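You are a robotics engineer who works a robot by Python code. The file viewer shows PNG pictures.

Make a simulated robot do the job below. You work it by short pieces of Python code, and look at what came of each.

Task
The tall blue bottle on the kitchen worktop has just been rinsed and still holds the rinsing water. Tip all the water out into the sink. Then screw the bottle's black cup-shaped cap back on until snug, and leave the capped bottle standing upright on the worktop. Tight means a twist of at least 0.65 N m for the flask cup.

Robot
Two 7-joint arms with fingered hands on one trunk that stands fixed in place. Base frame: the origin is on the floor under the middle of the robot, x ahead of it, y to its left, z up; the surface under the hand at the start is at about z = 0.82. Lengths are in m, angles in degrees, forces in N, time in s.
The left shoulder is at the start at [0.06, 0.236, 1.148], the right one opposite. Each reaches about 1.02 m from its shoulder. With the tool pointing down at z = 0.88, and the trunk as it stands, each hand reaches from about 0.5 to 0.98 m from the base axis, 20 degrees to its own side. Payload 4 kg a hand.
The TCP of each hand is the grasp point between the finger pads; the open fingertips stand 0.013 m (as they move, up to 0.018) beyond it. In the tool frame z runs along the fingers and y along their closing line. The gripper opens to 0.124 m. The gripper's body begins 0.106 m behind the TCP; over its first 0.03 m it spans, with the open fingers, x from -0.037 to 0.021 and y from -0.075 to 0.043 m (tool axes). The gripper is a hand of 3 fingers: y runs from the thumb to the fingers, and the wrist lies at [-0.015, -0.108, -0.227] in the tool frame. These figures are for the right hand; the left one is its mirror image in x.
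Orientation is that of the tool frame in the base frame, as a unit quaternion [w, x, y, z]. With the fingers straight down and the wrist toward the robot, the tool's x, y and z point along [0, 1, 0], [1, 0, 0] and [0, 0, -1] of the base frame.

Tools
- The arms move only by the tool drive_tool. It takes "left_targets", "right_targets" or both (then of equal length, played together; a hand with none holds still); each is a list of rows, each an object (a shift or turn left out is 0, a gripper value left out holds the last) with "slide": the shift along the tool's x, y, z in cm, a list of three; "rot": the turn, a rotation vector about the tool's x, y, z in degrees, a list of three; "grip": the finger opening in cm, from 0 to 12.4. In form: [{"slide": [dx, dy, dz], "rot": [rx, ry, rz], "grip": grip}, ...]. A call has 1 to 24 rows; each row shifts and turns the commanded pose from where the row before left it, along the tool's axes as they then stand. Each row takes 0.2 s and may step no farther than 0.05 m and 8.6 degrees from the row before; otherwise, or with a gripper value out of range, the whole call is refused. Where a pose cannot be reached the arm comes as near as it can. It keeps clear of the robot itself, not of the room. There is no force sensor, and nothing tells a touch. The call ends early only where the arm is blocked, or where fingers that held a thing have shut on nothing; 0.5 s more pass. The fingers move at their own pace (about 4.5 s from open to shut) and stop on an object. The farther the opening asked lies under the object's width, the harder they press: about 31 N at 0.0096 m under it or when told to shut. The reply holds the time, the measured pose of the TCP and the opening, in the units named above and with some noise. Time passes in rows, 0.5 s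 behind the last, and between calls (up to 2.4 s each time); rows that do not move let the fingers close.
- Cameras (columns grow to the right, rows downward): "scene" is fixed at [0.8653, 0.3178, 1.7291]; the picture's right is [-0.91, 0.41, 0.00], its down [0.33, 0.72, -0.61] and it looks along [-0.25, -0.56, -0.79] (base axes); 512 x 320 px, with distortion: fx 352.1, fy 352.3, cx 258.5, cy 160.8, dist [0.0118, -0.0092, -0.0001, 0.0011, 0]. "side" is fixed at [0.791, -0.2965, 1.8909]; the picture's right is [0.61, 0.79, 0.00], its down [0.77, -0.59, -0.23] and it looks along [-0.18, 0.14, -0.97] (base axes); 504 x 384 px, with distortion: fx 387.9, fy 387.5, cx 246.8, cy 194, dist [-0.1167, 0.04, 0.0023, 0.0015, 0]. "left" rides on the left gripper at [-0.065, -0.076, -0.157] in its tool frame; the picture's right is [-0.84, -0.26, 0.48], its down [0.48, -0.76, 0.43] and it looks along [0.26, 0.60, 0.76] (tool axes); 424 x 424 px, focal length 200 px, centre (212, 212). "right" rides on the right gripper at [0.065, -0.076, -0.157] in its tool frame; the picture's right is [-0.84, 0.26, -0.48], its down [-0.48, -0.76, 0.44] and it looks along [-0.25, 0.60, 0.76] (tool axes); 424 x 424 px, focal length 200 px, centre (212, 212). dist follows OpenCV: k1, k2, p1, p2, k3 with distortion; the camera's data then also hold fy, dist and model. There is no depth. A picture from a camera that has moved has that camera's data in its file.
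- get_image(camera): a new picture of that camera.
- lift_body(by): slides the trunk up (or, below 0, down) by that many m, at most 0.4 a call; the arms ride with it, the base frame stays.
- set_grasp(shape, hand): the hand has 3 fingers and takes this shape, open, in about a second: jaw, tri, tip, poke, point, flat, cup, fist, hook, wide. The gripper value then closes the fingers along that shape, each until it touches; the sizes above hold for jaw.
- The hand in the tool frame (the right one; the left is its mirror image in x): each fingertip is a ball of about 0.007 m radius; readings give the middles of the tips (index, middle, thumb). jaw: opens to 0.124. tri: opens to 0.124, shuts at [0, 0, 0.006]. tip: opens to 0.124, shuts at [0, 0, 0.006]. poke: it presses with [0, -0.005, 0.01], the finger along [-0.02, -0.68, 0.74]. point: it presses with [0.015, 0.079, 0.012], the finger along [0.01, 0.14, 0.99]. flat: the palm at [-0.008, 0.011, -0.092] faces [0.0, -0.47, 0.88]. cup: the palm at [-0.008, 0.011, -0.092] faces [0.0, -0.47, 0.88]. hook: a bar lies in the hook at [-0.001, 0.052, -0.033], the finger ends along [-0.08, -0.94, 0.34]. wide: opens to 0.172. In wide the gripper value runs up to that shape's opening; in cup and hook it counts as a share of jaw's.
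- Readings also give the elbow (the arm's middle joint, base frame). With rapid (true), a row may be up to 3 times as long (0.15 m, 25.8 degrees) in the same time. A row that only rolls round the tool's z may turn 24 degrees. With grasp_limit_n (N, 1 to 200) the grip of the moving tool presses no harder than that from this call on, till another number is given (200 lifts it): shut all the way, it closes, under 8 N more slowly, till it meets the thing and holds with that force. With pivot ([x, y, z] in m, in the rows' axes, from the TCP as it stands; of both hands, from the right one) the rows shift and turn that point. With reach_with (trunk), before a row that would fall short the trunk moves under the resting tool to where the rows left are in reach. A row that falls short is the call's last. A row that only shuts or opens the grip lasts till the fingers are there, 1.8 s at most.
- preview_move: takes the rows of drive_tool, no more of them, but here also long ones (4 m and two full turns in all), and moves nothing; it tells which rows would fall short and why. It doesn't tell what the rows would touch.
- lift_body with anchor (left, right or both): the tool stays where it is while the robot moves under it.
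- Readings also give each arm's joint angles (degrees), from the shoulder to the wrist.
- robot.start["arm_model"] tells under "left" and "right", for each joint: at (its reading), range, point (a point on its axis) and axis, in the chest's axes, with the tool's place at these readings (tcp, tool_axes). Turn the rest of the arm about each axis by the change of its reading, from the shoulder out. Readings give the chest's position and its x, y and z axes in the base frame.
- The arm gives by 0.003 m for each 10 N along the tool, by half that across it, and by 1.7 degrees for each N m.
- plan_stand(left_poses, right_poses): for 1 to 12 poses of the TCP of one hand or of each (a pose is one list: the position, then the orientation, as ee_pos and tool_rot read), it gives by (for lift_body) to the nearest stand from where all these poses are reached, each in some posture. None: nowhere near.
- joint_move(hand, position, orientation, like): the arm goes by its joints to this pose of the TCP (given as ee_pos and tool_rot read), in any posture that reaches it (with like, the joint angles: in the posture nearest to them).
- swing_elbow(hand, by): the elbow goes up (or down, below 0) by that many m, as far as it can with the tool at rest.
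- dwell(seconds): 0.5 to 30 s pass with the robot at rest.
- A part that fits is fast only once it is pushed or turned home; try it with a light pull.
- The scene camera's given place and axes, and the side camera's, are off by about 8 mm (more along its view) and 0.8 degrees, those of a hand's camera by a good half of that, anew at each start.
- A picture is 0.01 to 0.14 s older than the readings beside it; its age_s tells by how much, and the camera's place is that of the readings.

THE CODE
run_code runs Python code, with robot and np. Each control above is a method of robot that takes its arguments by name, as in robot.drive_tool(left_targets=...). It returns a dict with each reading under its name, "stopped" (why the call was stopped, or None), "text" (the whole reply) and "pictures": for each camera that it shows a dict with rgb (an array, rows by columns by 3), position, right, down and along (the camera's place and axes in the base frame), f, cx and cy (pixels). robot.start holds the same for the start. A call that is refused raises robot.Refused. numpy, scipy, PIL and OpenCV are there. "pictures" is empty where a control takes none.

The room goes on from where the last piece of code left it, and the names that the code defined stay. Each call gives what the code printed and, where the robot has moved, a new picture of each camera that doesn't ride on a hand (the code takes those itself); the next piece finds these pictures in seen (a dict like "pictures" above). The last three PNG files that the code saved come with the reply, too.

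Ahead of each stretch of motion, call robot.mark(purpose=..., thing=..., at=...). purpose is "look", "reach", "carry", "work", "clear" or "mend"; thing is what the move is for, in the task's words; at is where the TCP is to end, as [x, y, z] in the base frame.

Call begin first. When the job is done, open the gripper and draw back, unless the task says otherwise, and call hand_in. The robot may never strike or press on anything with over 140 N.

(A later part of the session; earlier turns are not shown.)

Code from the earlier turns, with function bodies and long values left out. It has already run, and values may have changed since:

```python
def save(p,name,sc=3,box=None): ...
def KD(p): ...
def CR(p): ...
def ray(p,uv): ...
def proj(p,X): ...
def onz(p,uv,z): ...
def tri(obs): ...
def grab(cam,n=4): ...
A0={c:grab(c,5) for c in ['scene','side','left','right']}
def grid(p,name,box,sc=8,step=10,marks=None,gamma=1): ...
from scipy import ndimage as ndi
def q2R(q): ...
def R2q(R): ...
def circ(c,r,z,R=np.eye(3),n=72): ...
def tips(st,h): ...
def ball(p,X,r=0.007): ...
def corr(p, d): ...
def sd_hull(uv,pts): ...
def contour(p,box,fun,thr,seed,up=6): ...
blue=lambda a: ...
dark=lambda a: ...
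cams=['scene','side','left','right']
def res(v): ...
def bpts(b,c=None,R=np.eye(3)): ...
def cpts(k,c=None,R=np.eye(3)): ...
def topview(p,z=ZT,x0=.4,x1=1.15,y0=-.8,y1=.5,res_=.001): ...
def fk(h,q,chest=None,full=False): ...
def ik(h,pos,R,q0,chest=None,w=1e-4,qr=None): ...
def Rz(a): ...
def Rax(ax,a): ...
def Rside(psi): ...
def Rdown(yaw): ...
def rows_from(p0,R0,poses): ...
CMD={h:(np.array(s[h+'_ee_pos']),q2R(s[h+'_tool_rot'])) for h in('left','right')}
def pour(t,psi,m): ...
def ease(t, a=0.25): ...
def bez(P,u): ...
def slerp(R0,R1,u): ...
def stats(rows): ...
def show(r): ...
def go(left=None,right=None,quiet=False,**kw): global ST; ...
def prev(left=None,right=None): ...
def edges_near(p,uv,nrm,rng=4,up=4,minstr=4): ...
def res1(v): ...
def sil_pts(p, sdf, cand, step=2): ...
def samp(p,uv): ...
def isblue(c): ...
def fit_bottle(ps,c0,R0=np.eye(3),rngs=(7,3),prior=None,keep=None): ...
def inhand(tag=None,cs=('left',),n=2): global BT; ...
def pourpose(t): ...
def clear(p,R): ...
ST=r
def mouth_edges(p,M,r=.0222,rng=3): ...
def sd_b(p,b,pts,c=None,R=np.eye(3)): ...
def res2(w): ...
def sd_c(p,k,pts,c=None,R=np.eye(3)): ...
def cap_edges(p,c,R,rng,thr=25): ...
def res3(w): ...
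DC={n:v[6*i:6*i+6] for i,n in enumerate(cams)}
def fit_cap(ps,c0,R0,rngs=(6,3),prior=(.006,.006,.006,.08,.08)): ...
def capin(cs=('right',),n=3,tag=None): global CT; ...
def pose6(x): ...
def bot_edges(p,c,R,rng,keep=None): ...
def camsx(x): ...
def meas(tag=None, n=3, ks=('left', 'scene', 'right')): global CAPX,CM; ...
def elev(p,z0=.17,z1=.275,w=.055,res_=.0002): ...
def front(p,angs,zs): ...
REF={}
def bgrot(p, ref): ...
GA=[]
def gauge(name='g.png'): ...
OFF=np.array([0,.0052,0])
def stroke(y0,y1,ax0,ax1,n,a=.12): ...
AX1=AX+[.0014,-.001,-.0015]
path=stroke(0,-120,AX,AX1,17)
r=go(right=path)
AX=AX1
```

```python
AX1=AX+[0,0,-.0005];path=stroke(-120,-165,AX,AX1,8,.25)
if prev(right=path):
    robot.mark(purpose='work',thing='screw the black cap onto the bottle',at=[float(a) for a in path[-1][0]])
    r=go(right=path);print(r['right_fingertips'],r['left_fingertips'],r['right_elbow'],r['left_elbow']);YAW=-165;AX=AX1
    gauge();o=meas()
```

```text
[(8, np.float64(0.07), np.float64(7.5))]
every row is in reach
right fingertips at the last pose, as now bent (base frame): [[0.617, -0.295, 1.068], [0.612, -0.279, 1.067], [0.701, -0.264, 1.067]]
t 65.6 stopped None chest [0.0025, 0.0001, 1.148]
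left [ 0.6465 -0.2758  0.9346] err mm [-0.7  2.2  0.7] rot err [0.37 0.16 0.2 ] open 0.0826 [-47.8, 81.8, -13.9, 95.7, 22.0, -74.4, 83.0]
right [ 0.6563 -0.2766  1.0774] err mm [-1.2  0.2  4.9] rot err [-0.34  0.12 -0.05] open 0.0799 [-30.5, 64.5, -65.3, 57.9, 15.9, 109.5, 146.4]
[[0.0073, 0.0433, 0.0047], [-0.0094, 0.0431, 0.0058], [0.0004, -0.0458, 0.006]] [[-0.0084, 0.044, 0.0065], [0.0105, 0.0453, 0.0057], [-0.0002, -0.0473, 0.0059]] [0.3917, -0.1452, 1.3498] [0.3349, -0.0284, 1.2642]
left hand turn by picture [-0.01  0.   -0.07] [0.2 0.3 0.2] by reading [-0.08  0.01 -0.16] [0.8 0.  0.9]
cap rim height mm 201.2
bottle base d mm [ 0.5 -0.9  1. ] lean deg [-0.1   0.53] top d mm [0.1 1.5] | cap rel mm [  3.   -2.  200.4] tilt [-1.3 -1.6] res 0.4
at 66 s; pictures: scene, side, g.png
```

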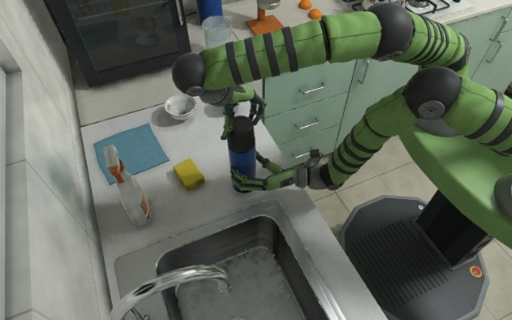

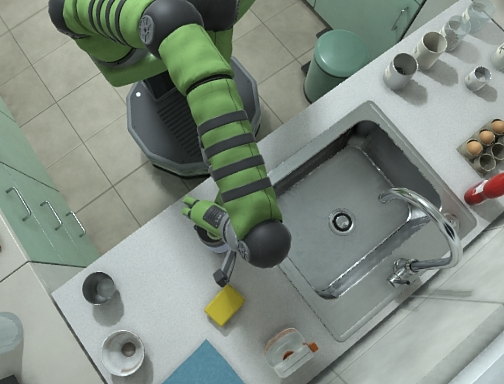

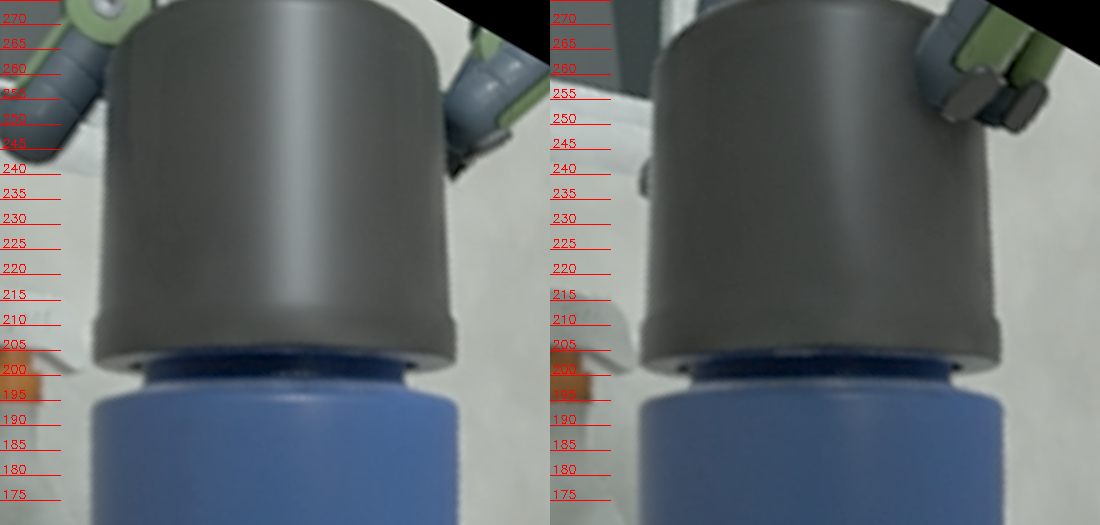

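```python
def gap(p):
    q=dict(REF['p']);q['rgb']=p['rgb'];im,U,Z=elev(q,.18,.225,.05,.0001);g=im.astype(float)
    # silhouettes against the wall: body sides, then shoulder and cap underside 4 mm in from the sides
    def edge(pr,xs,sg):
        d=sg*ndi.gaussian_filter1d(pr,3,order=1);k=d.argmax();a=slice(max(k-10,0),k+11);w_=np.maximum(d[a]-.3*d[k],0);return (xs[a]*w_).sum()/w_.sum()
    row=g[(Z<.19)&(Z>.183),:,0].mean(0);l=edge(row[:250],U[:250],-1);r_=edge(row[-250:],U[-250:],1);out=[]
    for u in(l+.0055,r_-.0055):
        col=g[:,abs(U-u)<.001,0].mean(1);k=(Z<.1995)&(Z>.193);zs=edge(col[k],Z[k],-1);out.append(zs)
    col=g[:,abs(U-(l+r_)/2)<.016].mean(1);k=(Z>.1995)&(Z<.212);zr=edge(col[k,0],Z[k],-1)
    return round(np.mean(out)*1000,2),round(zr*1000,2),round((zr-np.mean(out))*1000*.77,2)
for g in GA:print(gap(g[0]))
YB=120;n=20;dy=np.diff(np.r_[0,ease(np.arange(1,n+1)/n,.2)])*(YB-YAW)
rows_back=[{'grip':11.0}]+[{'rot':[0,0,float(-d)]} for d in dy]
print(dy.max(),robot.preview_move(right_targets=rows_back,pivot=[float(a) for a in OFF])['text'])
```

```text
(np.float64(195.43), np.float64(209.02), np.float64(10.47))
(np.float64(195.41), np.float64(207.07), np.float64(8.98))
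(np.float64(195.33), np.float64(205.37), np.float64(7.73))
(np.float64(195.42), np.float64(203.07), np.float64(5.89))
17.812500000000032 every row is in reach
right fingertips at the last pose, as now bent (base frame): [[0.626, -0.249, 1.068], [0.64, -0.239, 1.067], [0.677, -0.322, 1.067]]
at 66 s; pictures: scene, side
```

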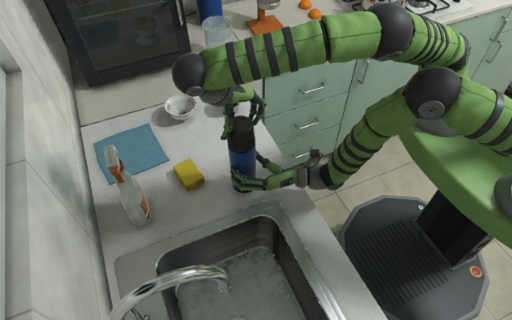

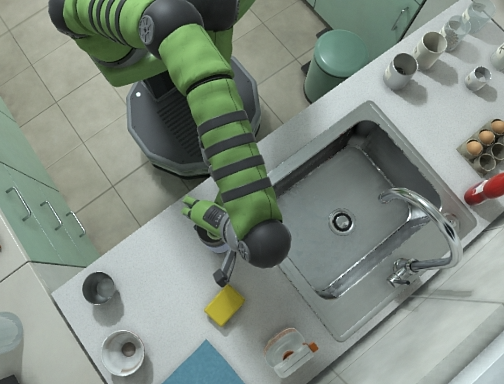

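```python
Rn=Rdown(YB);pn=AX-Rn@OFF
robot.mark(purpose='reach',thing='black cup-shaped cap',at=[float(a) for a in pn])
r=robot.drive_tool(right_targets=rows_back,pivot=[float(a) for a in OFF]);ST=r
if r['stopped'] is None: CMD['right']=(pn,Rn);YAW=YB
show(r);print(r['text'])
gauge();o=meas();print(gap(GA[-1][0]))
RR=q2R(r['right_tool_rot']);CT=(RR.T@(o[2]-r['right_ee_pos']),RR.T)
c,R,C=capin(('right',),tag='a.png')
```

```text
t 72.2 stopped None chest [0.0033, -0.0021, 1.1478]
left [ 0.6462 -0.2761  0.9347] err mm [-1.   1.9  0.8] rot err [ 0.36 -0.02  0.27] open 0.0826 [-47.8, 81.8, -13.9, 95.8, 22.2, -74.6, 82.9]
right [ 0.6529 -0.2812  1.074 ] err mm [-2.2  1.5  1.5] rot err [ 0.17 -0.19  0.13] open 0.11 [20.4, 44.3, 26.8, 66.4, -5.2, 90.0, -113.9]
time: 72.2
left_ee_pos: [0.6462, -0.2761, 0.9347]
left_tool_rot: [0.612, 0.354, 0.614, -0.35]
left_opening: 0.0826
left_shape: jaw
left_fingertips: [[-0.007, 0.0444, 0.0061], [0.0105, 0.0453, 0.0057], [0.0014, -0.048, 0.0057]]
left_joint angles: [-47.8, 81.8, -13.9, 95.8, 22.2, -74.6, 82.9]
left_elbow: [0.3344, -0.0309, 1.2628]
right_ee_pos: [0.6529, -0.2812, 1.074]
right_tool_rot: [0.002, -0.26, 0.966, 0.001]
right_opening: 0.11
right_shape: jaw
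right_fingertips: [[0.0075, 0.0621, 0.0052], [-0.0094, 0.0619, 0.0046], [0.0002, -0.0629, 0.0045]]
right_joint angles: [20.4, 44.3, 26.8, 66.4, -5.2, 90.0, -113.9]
right_elbow: [0.3517, -0.4081, 1.3608]
right joints allow a turn about the tool's z of: [210.0, -70.0]
trunk travel left (down, up): [-0.511, 0.079]
chest position: [0.0033, -0.0021, 1.1478]
chest axes: [[1.0, 0.0, -0.0027], [0.0, 1.0, 0.0016], [0.0027, -0.0016, 1.0]]
left hand turn by picture [ 0.05 -0.13  0.02] [ 0.  -0.3 -0.2] by reading [ 0.02 -0.11 -0.01] [-0.3  0.5 -0. ]
cap rim height mm 200.1
bottle base d mm [ 0.3 -0.   0. ] lean deg [-0.35  0.52] top d mm [-1.2  2.3] | cap rel mm [  2.2  -1.7 200.2] tilt [-0.7 -0.6] res 0.42
(np.float64(195.1), np.float64(204.55), np.float64(7.28))
rim [ 0.6524 -0.2788  1.016 ] axis [-0.0342  0.0092  0.9994] top [ 0.6502 -0.2782  1.0813] res 0.22 [54] | tool: top [ 0.0008  0.004  -0.0073] rim [-0.0005  0.0023  0.058 ] axis [ 0.0206  0.026  -0.9994]
at 72 s; pictures: scene, side, g.png, a.png
```

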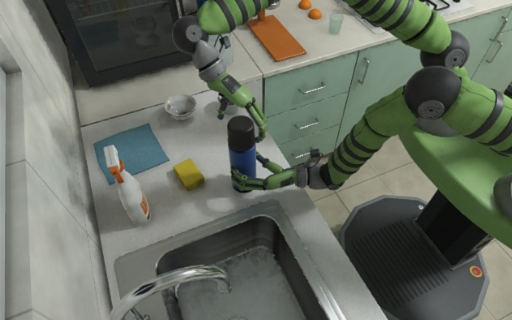

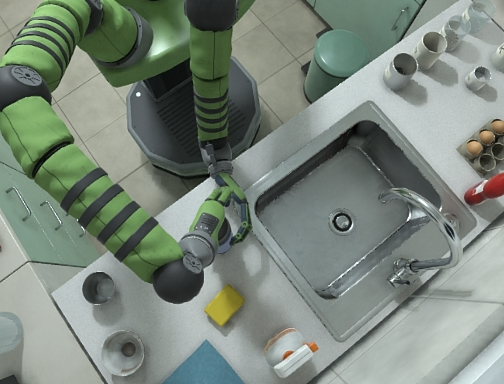

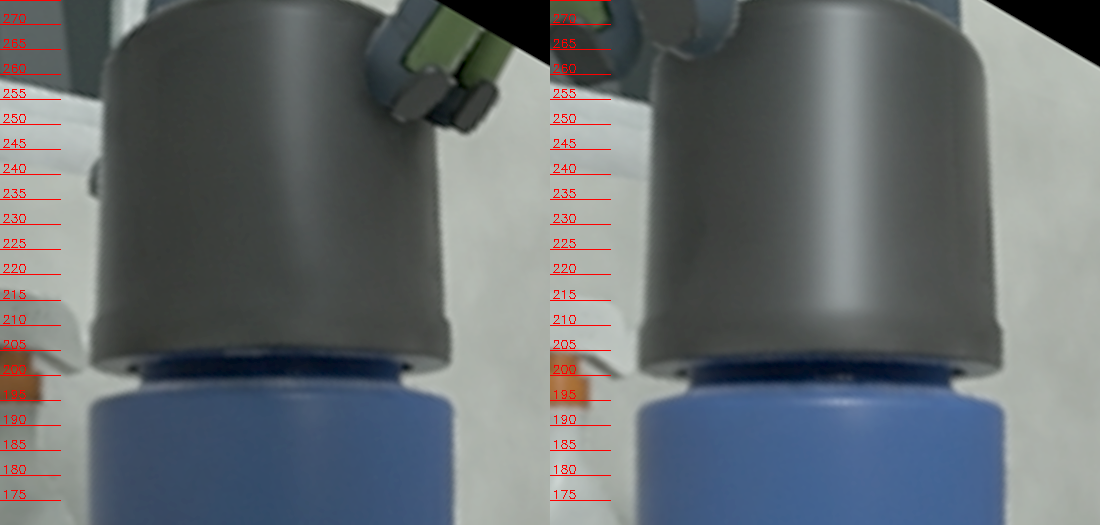

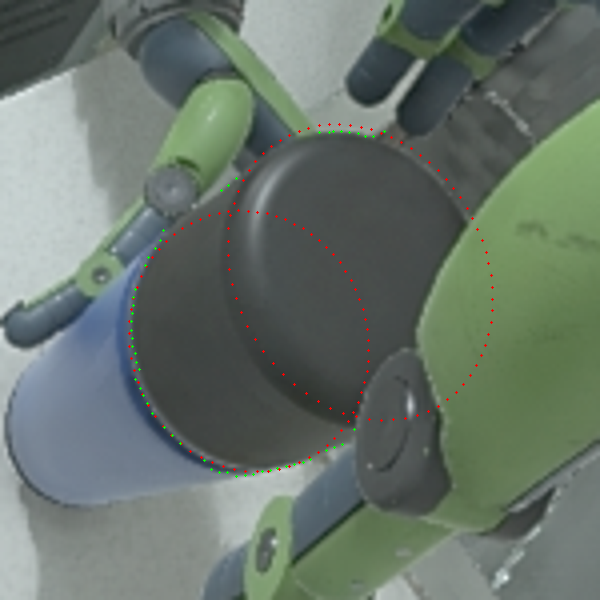

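```python
AX=AX+[0,0,-.0015];pn=AX-Rn@OFF
robot.mark(purpose='reach',thing='black cup-shaped cap',at=[float(a) for a in pn])
r=go(right=[(pn,Rn,8.5),(pn,Rn,0)]);print(r['right_fingertips'])
def turn(d,n,pitch=.0038,a=.2):
    global AX,YAW
    AX1=AX+[0,0,-pitch*d/360];path=stroke(YAW,YAW-d,AX,AX1,n,a)
    robot.mark(purpose='work',thing='screw the black cap onto the bottle',at=[float(a) for a in path[-1][0]])
    r=go(right=path);print(r['right_fingertips'],r['left_fingertips'],r['right_elbow']);YAW-=d;AX=AX1
    gauge();meas();print('yaw',YAW,'gap',[float(a) for a in gap(GA[-1][0])])
turn(75,11)
```

```text
t 74.4 stopped None chest [0.0031, -0.0021, 1.1478]
left [ 0.6461 -0.2759  0.9348] err mm [-1.1  2.1  0.9] rot err [0.29 0.02 0.2 ] open 0.0826 [-47.8, 81.8, -13.9, 95.8, 22.2, -74.6, 82.9]
right [ 0.6535 -0.2821  1.0734] err mm [-1.6  0.6  2.4] rot err [-0.05 -0.25 -0.09] open 0.0839 [20.3, 44.4, 26.7, 66.2, -5.3, 90.0, -113.8]
[[0.0073, 0.0453, 0.0051], [-0.0089, 0.0452, 0.0048], [0.0002, -0.0448, 0.0067]]
t 77.2 stopped None chest [0.0016, -0.0013, 1.1473]
left [ 0.6452 -0.277   0.9345] err mm [-2.   1.   0.6] rot err [ 0.26  0.13 -1.58] open 0.0813 [-47.4, 81.5, -14.5, 96.2, 19.6, -74.2, 84.2]
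right [ 0.6474 -0.2827  1.0749] err mm [-1.4 -0.8  4.7] rot err [-0.04  0.51  1.93] open 0.0807 [19.3, 23.6, 14.8, 98.3, 8.0, 36.1, -63.6]
[[0.0087, 0.042, 0.0053], [-0.0107, 0.0434, 0.0057], [0.0018, -0.0453, 0.0072]] [[-0.0067, 0.042, 0.0057], [0.0094, 0.0427, 0.0063], [0.0007, -0.0447, 0.0073]] [0.2464, -0.4057, 1.4571]
left hand turn by picture [-0.02  0.08 -1.86] [3.2 6.5 0.8] by reading [-0.03  0.07 -1.8 ] [2.6 5.6 1.8]
cap rim height mm 200.1
bottle base d mm [ 0.1 -4.6  1.3] lean deg [-0.21  0.53] top d mm [-0.8 -2.3] | cap rel mm [  0.5  -0.1 198.9] tilt [0.7 0.7] res 0.41
yaw 45 gap [194.67, 201.31, 5.12]
at 77 s; pictures: scene, side, g.png
```

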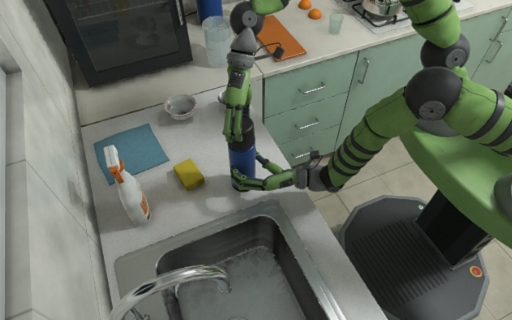

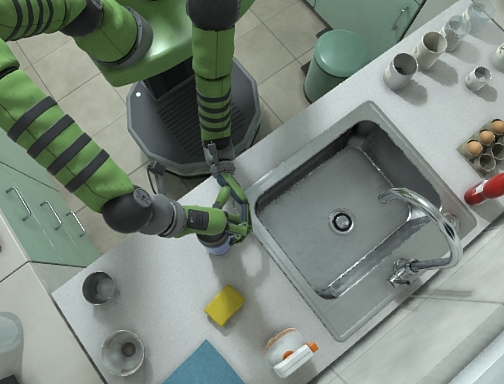

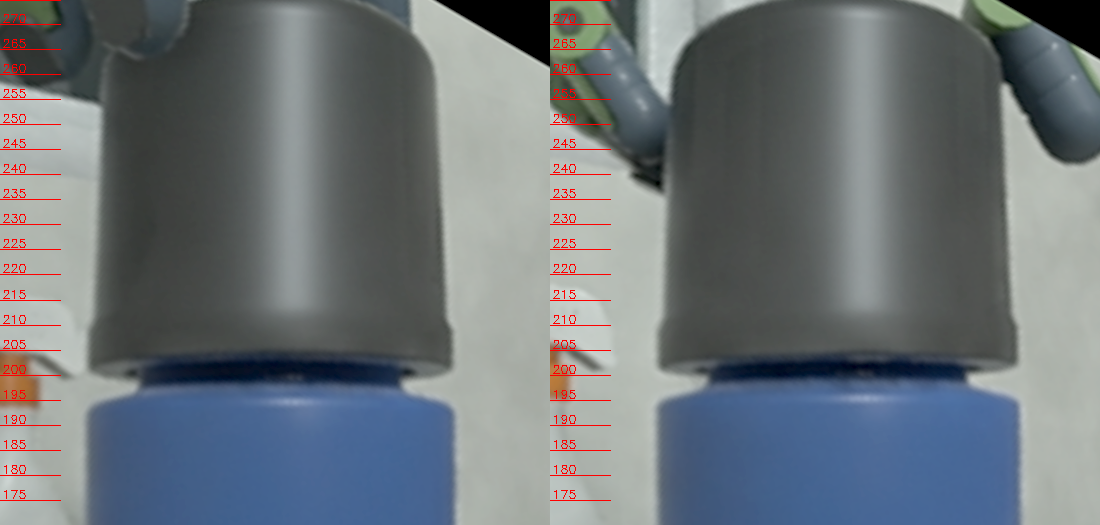

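```python
p0,R0=CMD['right'];pe_=np.array([.58,-.38,1.21]);n=9;u=ease(np.arange(1,n+1)/n,.35)
Ps=bez([p0,p0+[0,0,.07],p0+[0,0,.125],pe_],u)
path=[(p0,R0,10.2)]+[(Ps[i],R0,12.4) for i in range(n)]
if prev(right=path):
    robot.mark(purpose='clear',thing='black cup-shaped cap',at=[float(a) for a in pe_])
    r=go(right=path)
    gauge();o=meas();print(gap(GA[-1][0]))
    c,R,C=inhand('a.png',cs=('left','right','scene'))
```

```text
[(10, np.float64(3.61), np.float64(0.0))]
every row is in reach
right fingertips at the last pose, as now bent (base frame): [[0.602, -0.343, 1.205], [0.616, -0.355, 1.205], [0.545, -0.41, 1.203]]
t 80.9 stopped None chest [0.0017, -0.0018, 1.1472]
left [ 0.6479 -0.2765  0.9339] err mm [ 0.7  1.5 -0. ] rot err [0.29 0.02 0.2 ] open 0.0796 [-47.7, 81.7, -13.9, 95.8, 22.1, -74.4, 83.0]
right [ 0.578  -0.3787  1.211 ] err mm [-2.   1.3  1. ] rot err [ 0.17 -0.19 -0.03] open 0.1165 [25.3, 7.9, 12.4, 93.9, 13.5, 55.8, -68.4]
left hand turn by picture [ 0.02  0.01 -0.  ] [-0.  -0.1  0.1] by reading [ 0.05  0.03 -0.07] [0.7 0.3 1.7]
cap rim height mm 200.1
bottle base d mm [ 1.5 -6.7  1.2] lean deg [ 0.13 -0.14] top d mm [ 2.1 -7.3] | cap rel mm [  0.2  -0.  198.5] tilt [0.8 1.3] res 0.38
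(np.float64(194.77), np.float64(202.78), np.float64(6.17))
base [ 0.6535 -0.2838  0.8189] axis [-0.0031  0.004   1.    ] mouth [ 0.6527 -0.2828  1.0741] res 0.13 [119, 20, 17] in tool [0.0019 0.0011 0.0085] [-1.      0.0016 -0.0095]
at 85 s; pictures: scene, side, g.png, a.png
```

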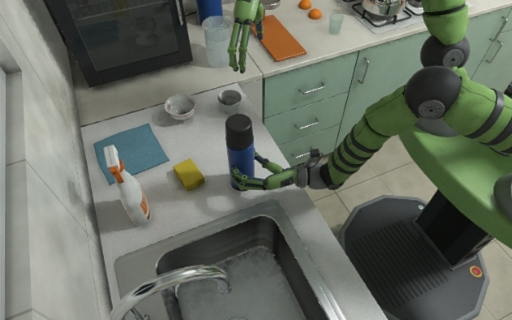

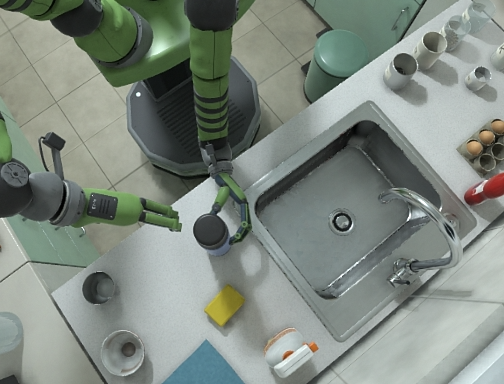

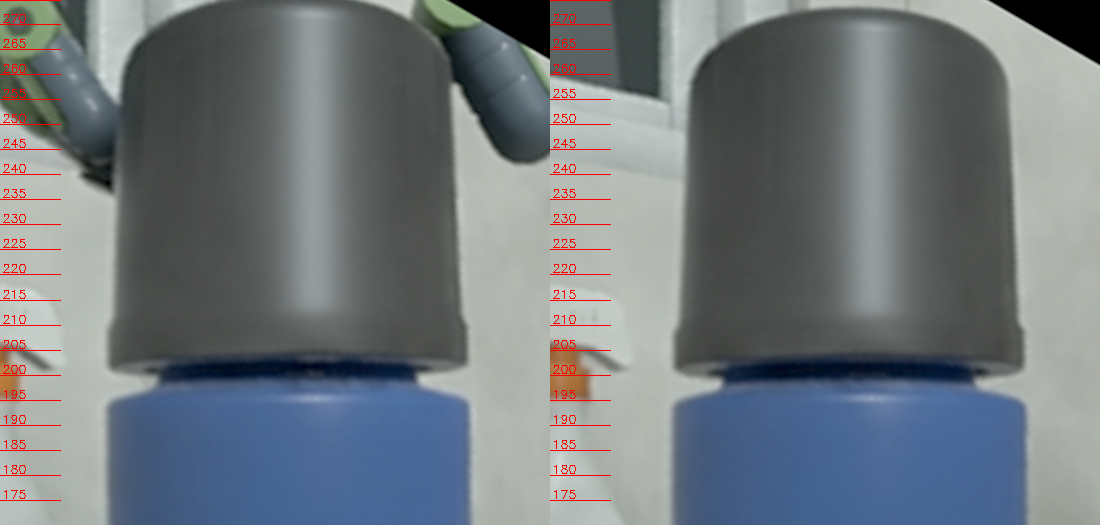

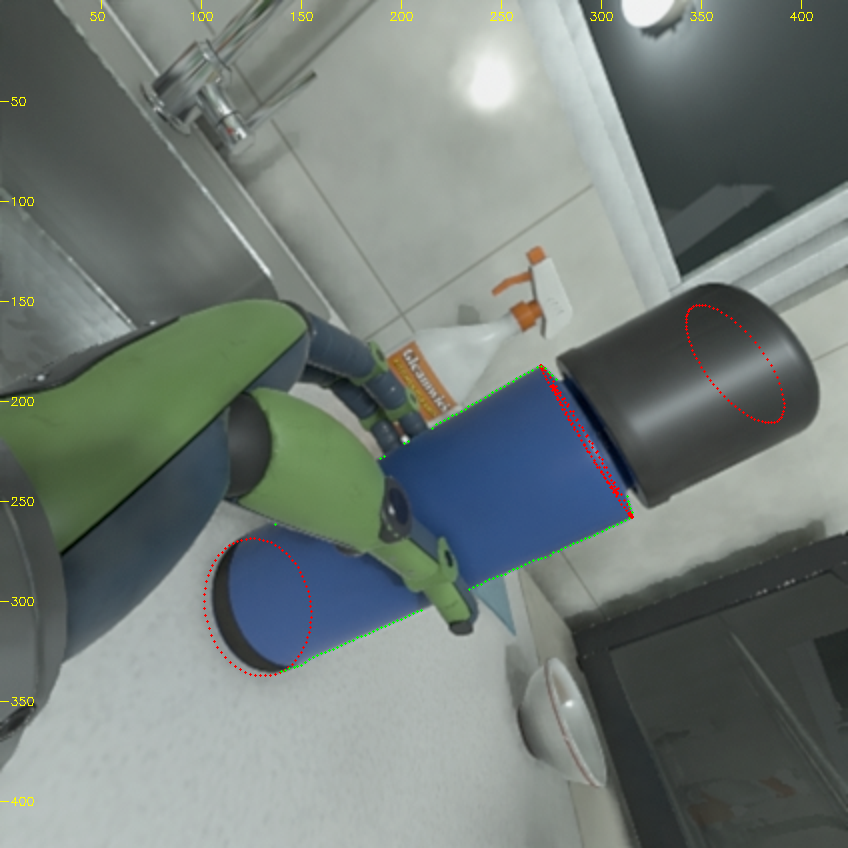

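```python
p0,R0=CMD['left'];zt=R0[:,2];pe_=p0-zt*.16+[0,0,.07];n=10;u=ease(np.arange(1,n+1)/n,.35)
Ps=bez([p0,p0-zt*.08,p0-zt*.13+[0,0,.01],pe_],u)
path=[(p0,R0,10.5)]+[(Ps[i],R0,12.4) for i in range(n)]
if prev(left=path):
    robot.mark(purpose='clear',thing='tall blue bottle',at=[float(a) for a in pe_])
    r=go(left=path)
    AF={k:grab(k,4) for k in cams};CF={k:corr(AF[k],DC[k]) for k in cams}
    c,R,E,m=fit_bottle([CF[k] for k in cams],c);print(c,np.degrees(R[:2,2]))
    for k,nm in(('side','f1.png'),('scene','f2.png')):
        save(np.vstack([A0[k]['rgb'],AF[k]['rgb']]),nm,1.9)
    save(AF['left'],'f3.png',2)
```

```text
[(11, np.float64(2.86), np.float64(0.0))]
every row is in reach
left fingertips at the last pose, as now bent (base frame): [[0.604, -0.122, 1.011], [0.605, -0.122, 0.994], [0.531, -0.166, 1.003]]
t 91.3 stopped None chest [0.0021, -0.0013, 1.1487]
left [ 0.5668 -0.1385  1.0031] err mm [-0.4  1.  -0.8] rot err [0.29 0.02 0.2 ] open 0.1177 [-48.5, 66.4, -19.0, 127.8, 15.7, -89.6, 91.5]
right [ 0.5784 -0.3789  1.2113] err mm [-1.6  1.1  1.3] rot err [ 0.11 -0.04 -0.03] open 0.1165 [25.3, 7.9, 12.4, 93.9, 13.5, 55.8, -68.5]
[ 0.6529 -0.2856  0.816 ] [0.1704 0.0117]
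at 93 s; pictures: scene, side, f1.png, f2.png, f3.png
```

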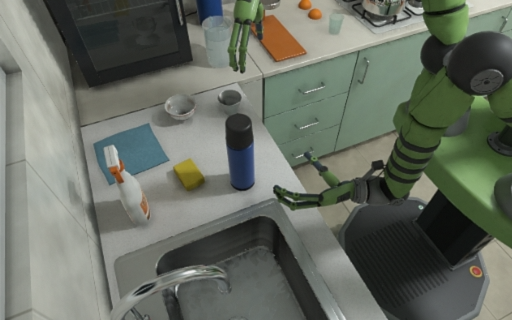

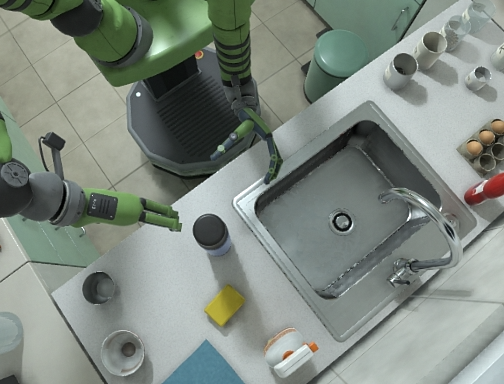

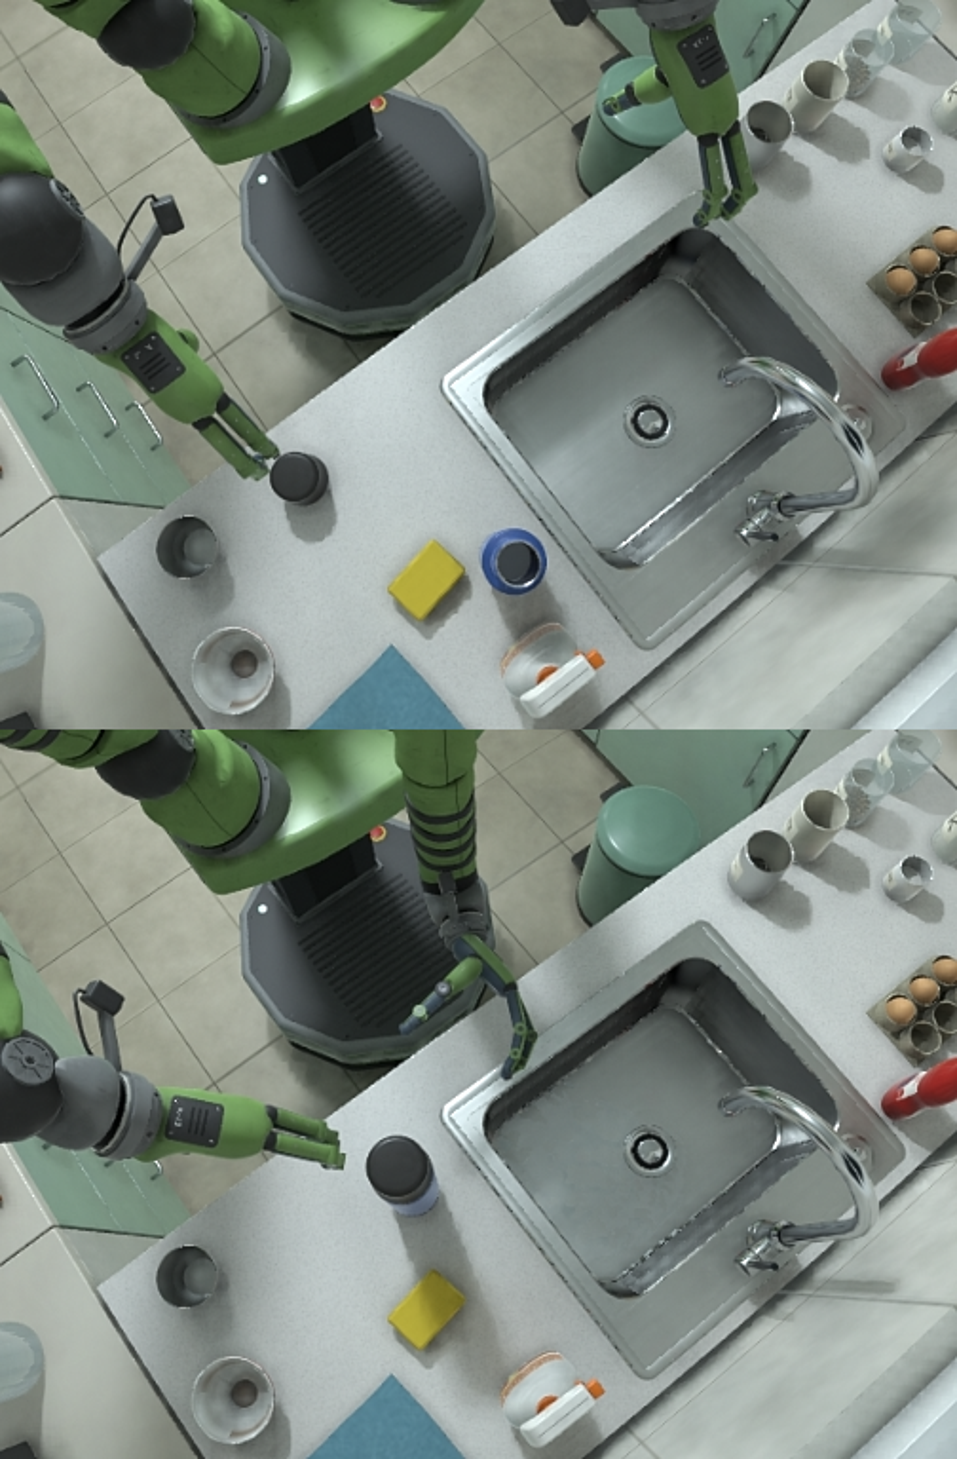

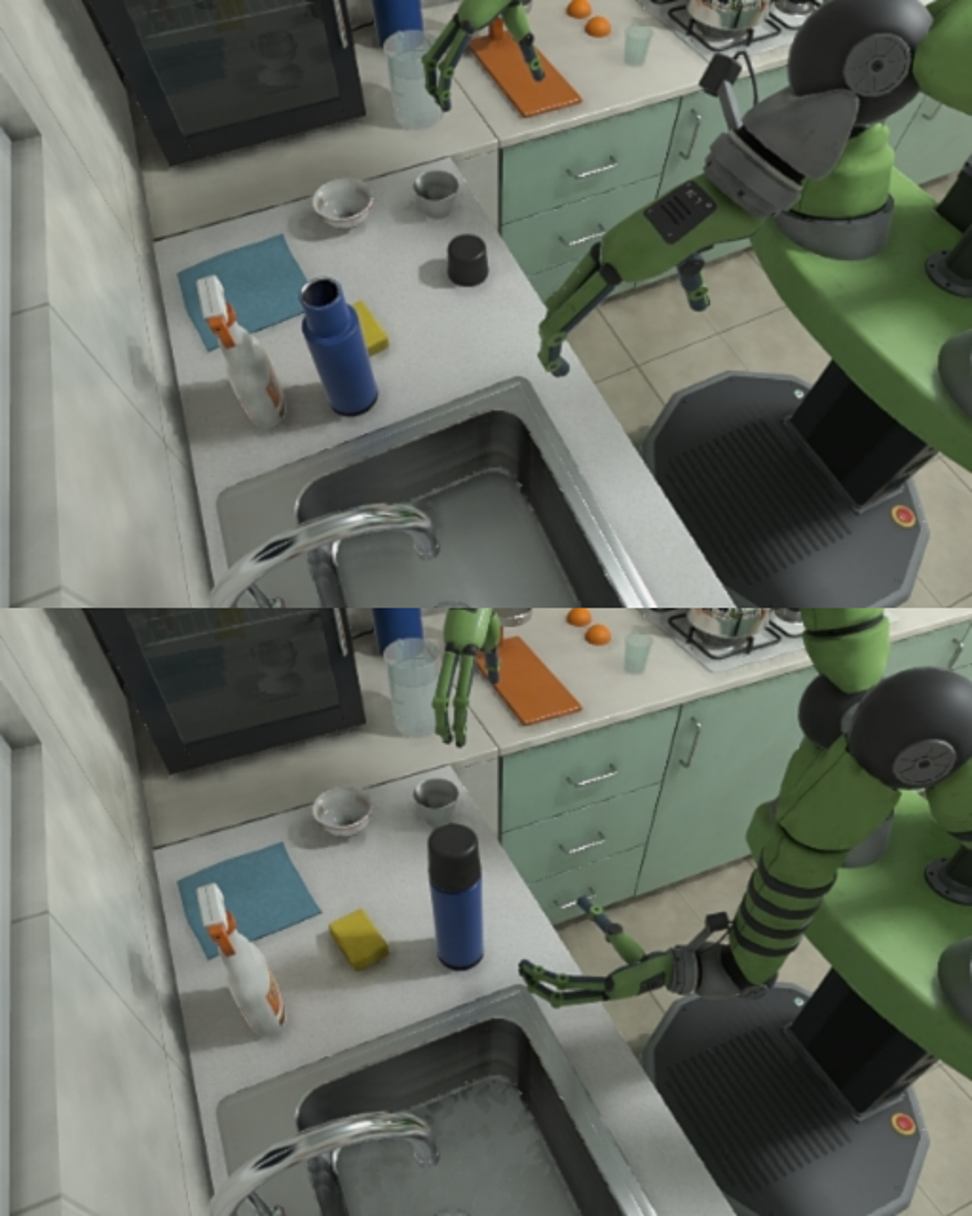

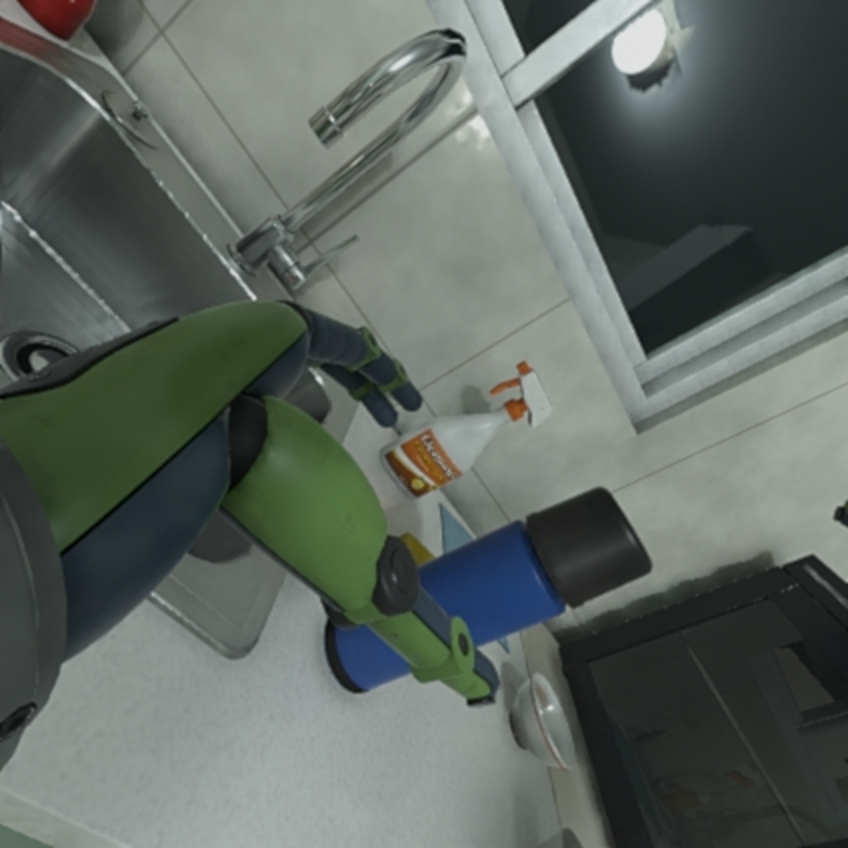

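Request:
hand_in()

```text
Handed in.
```

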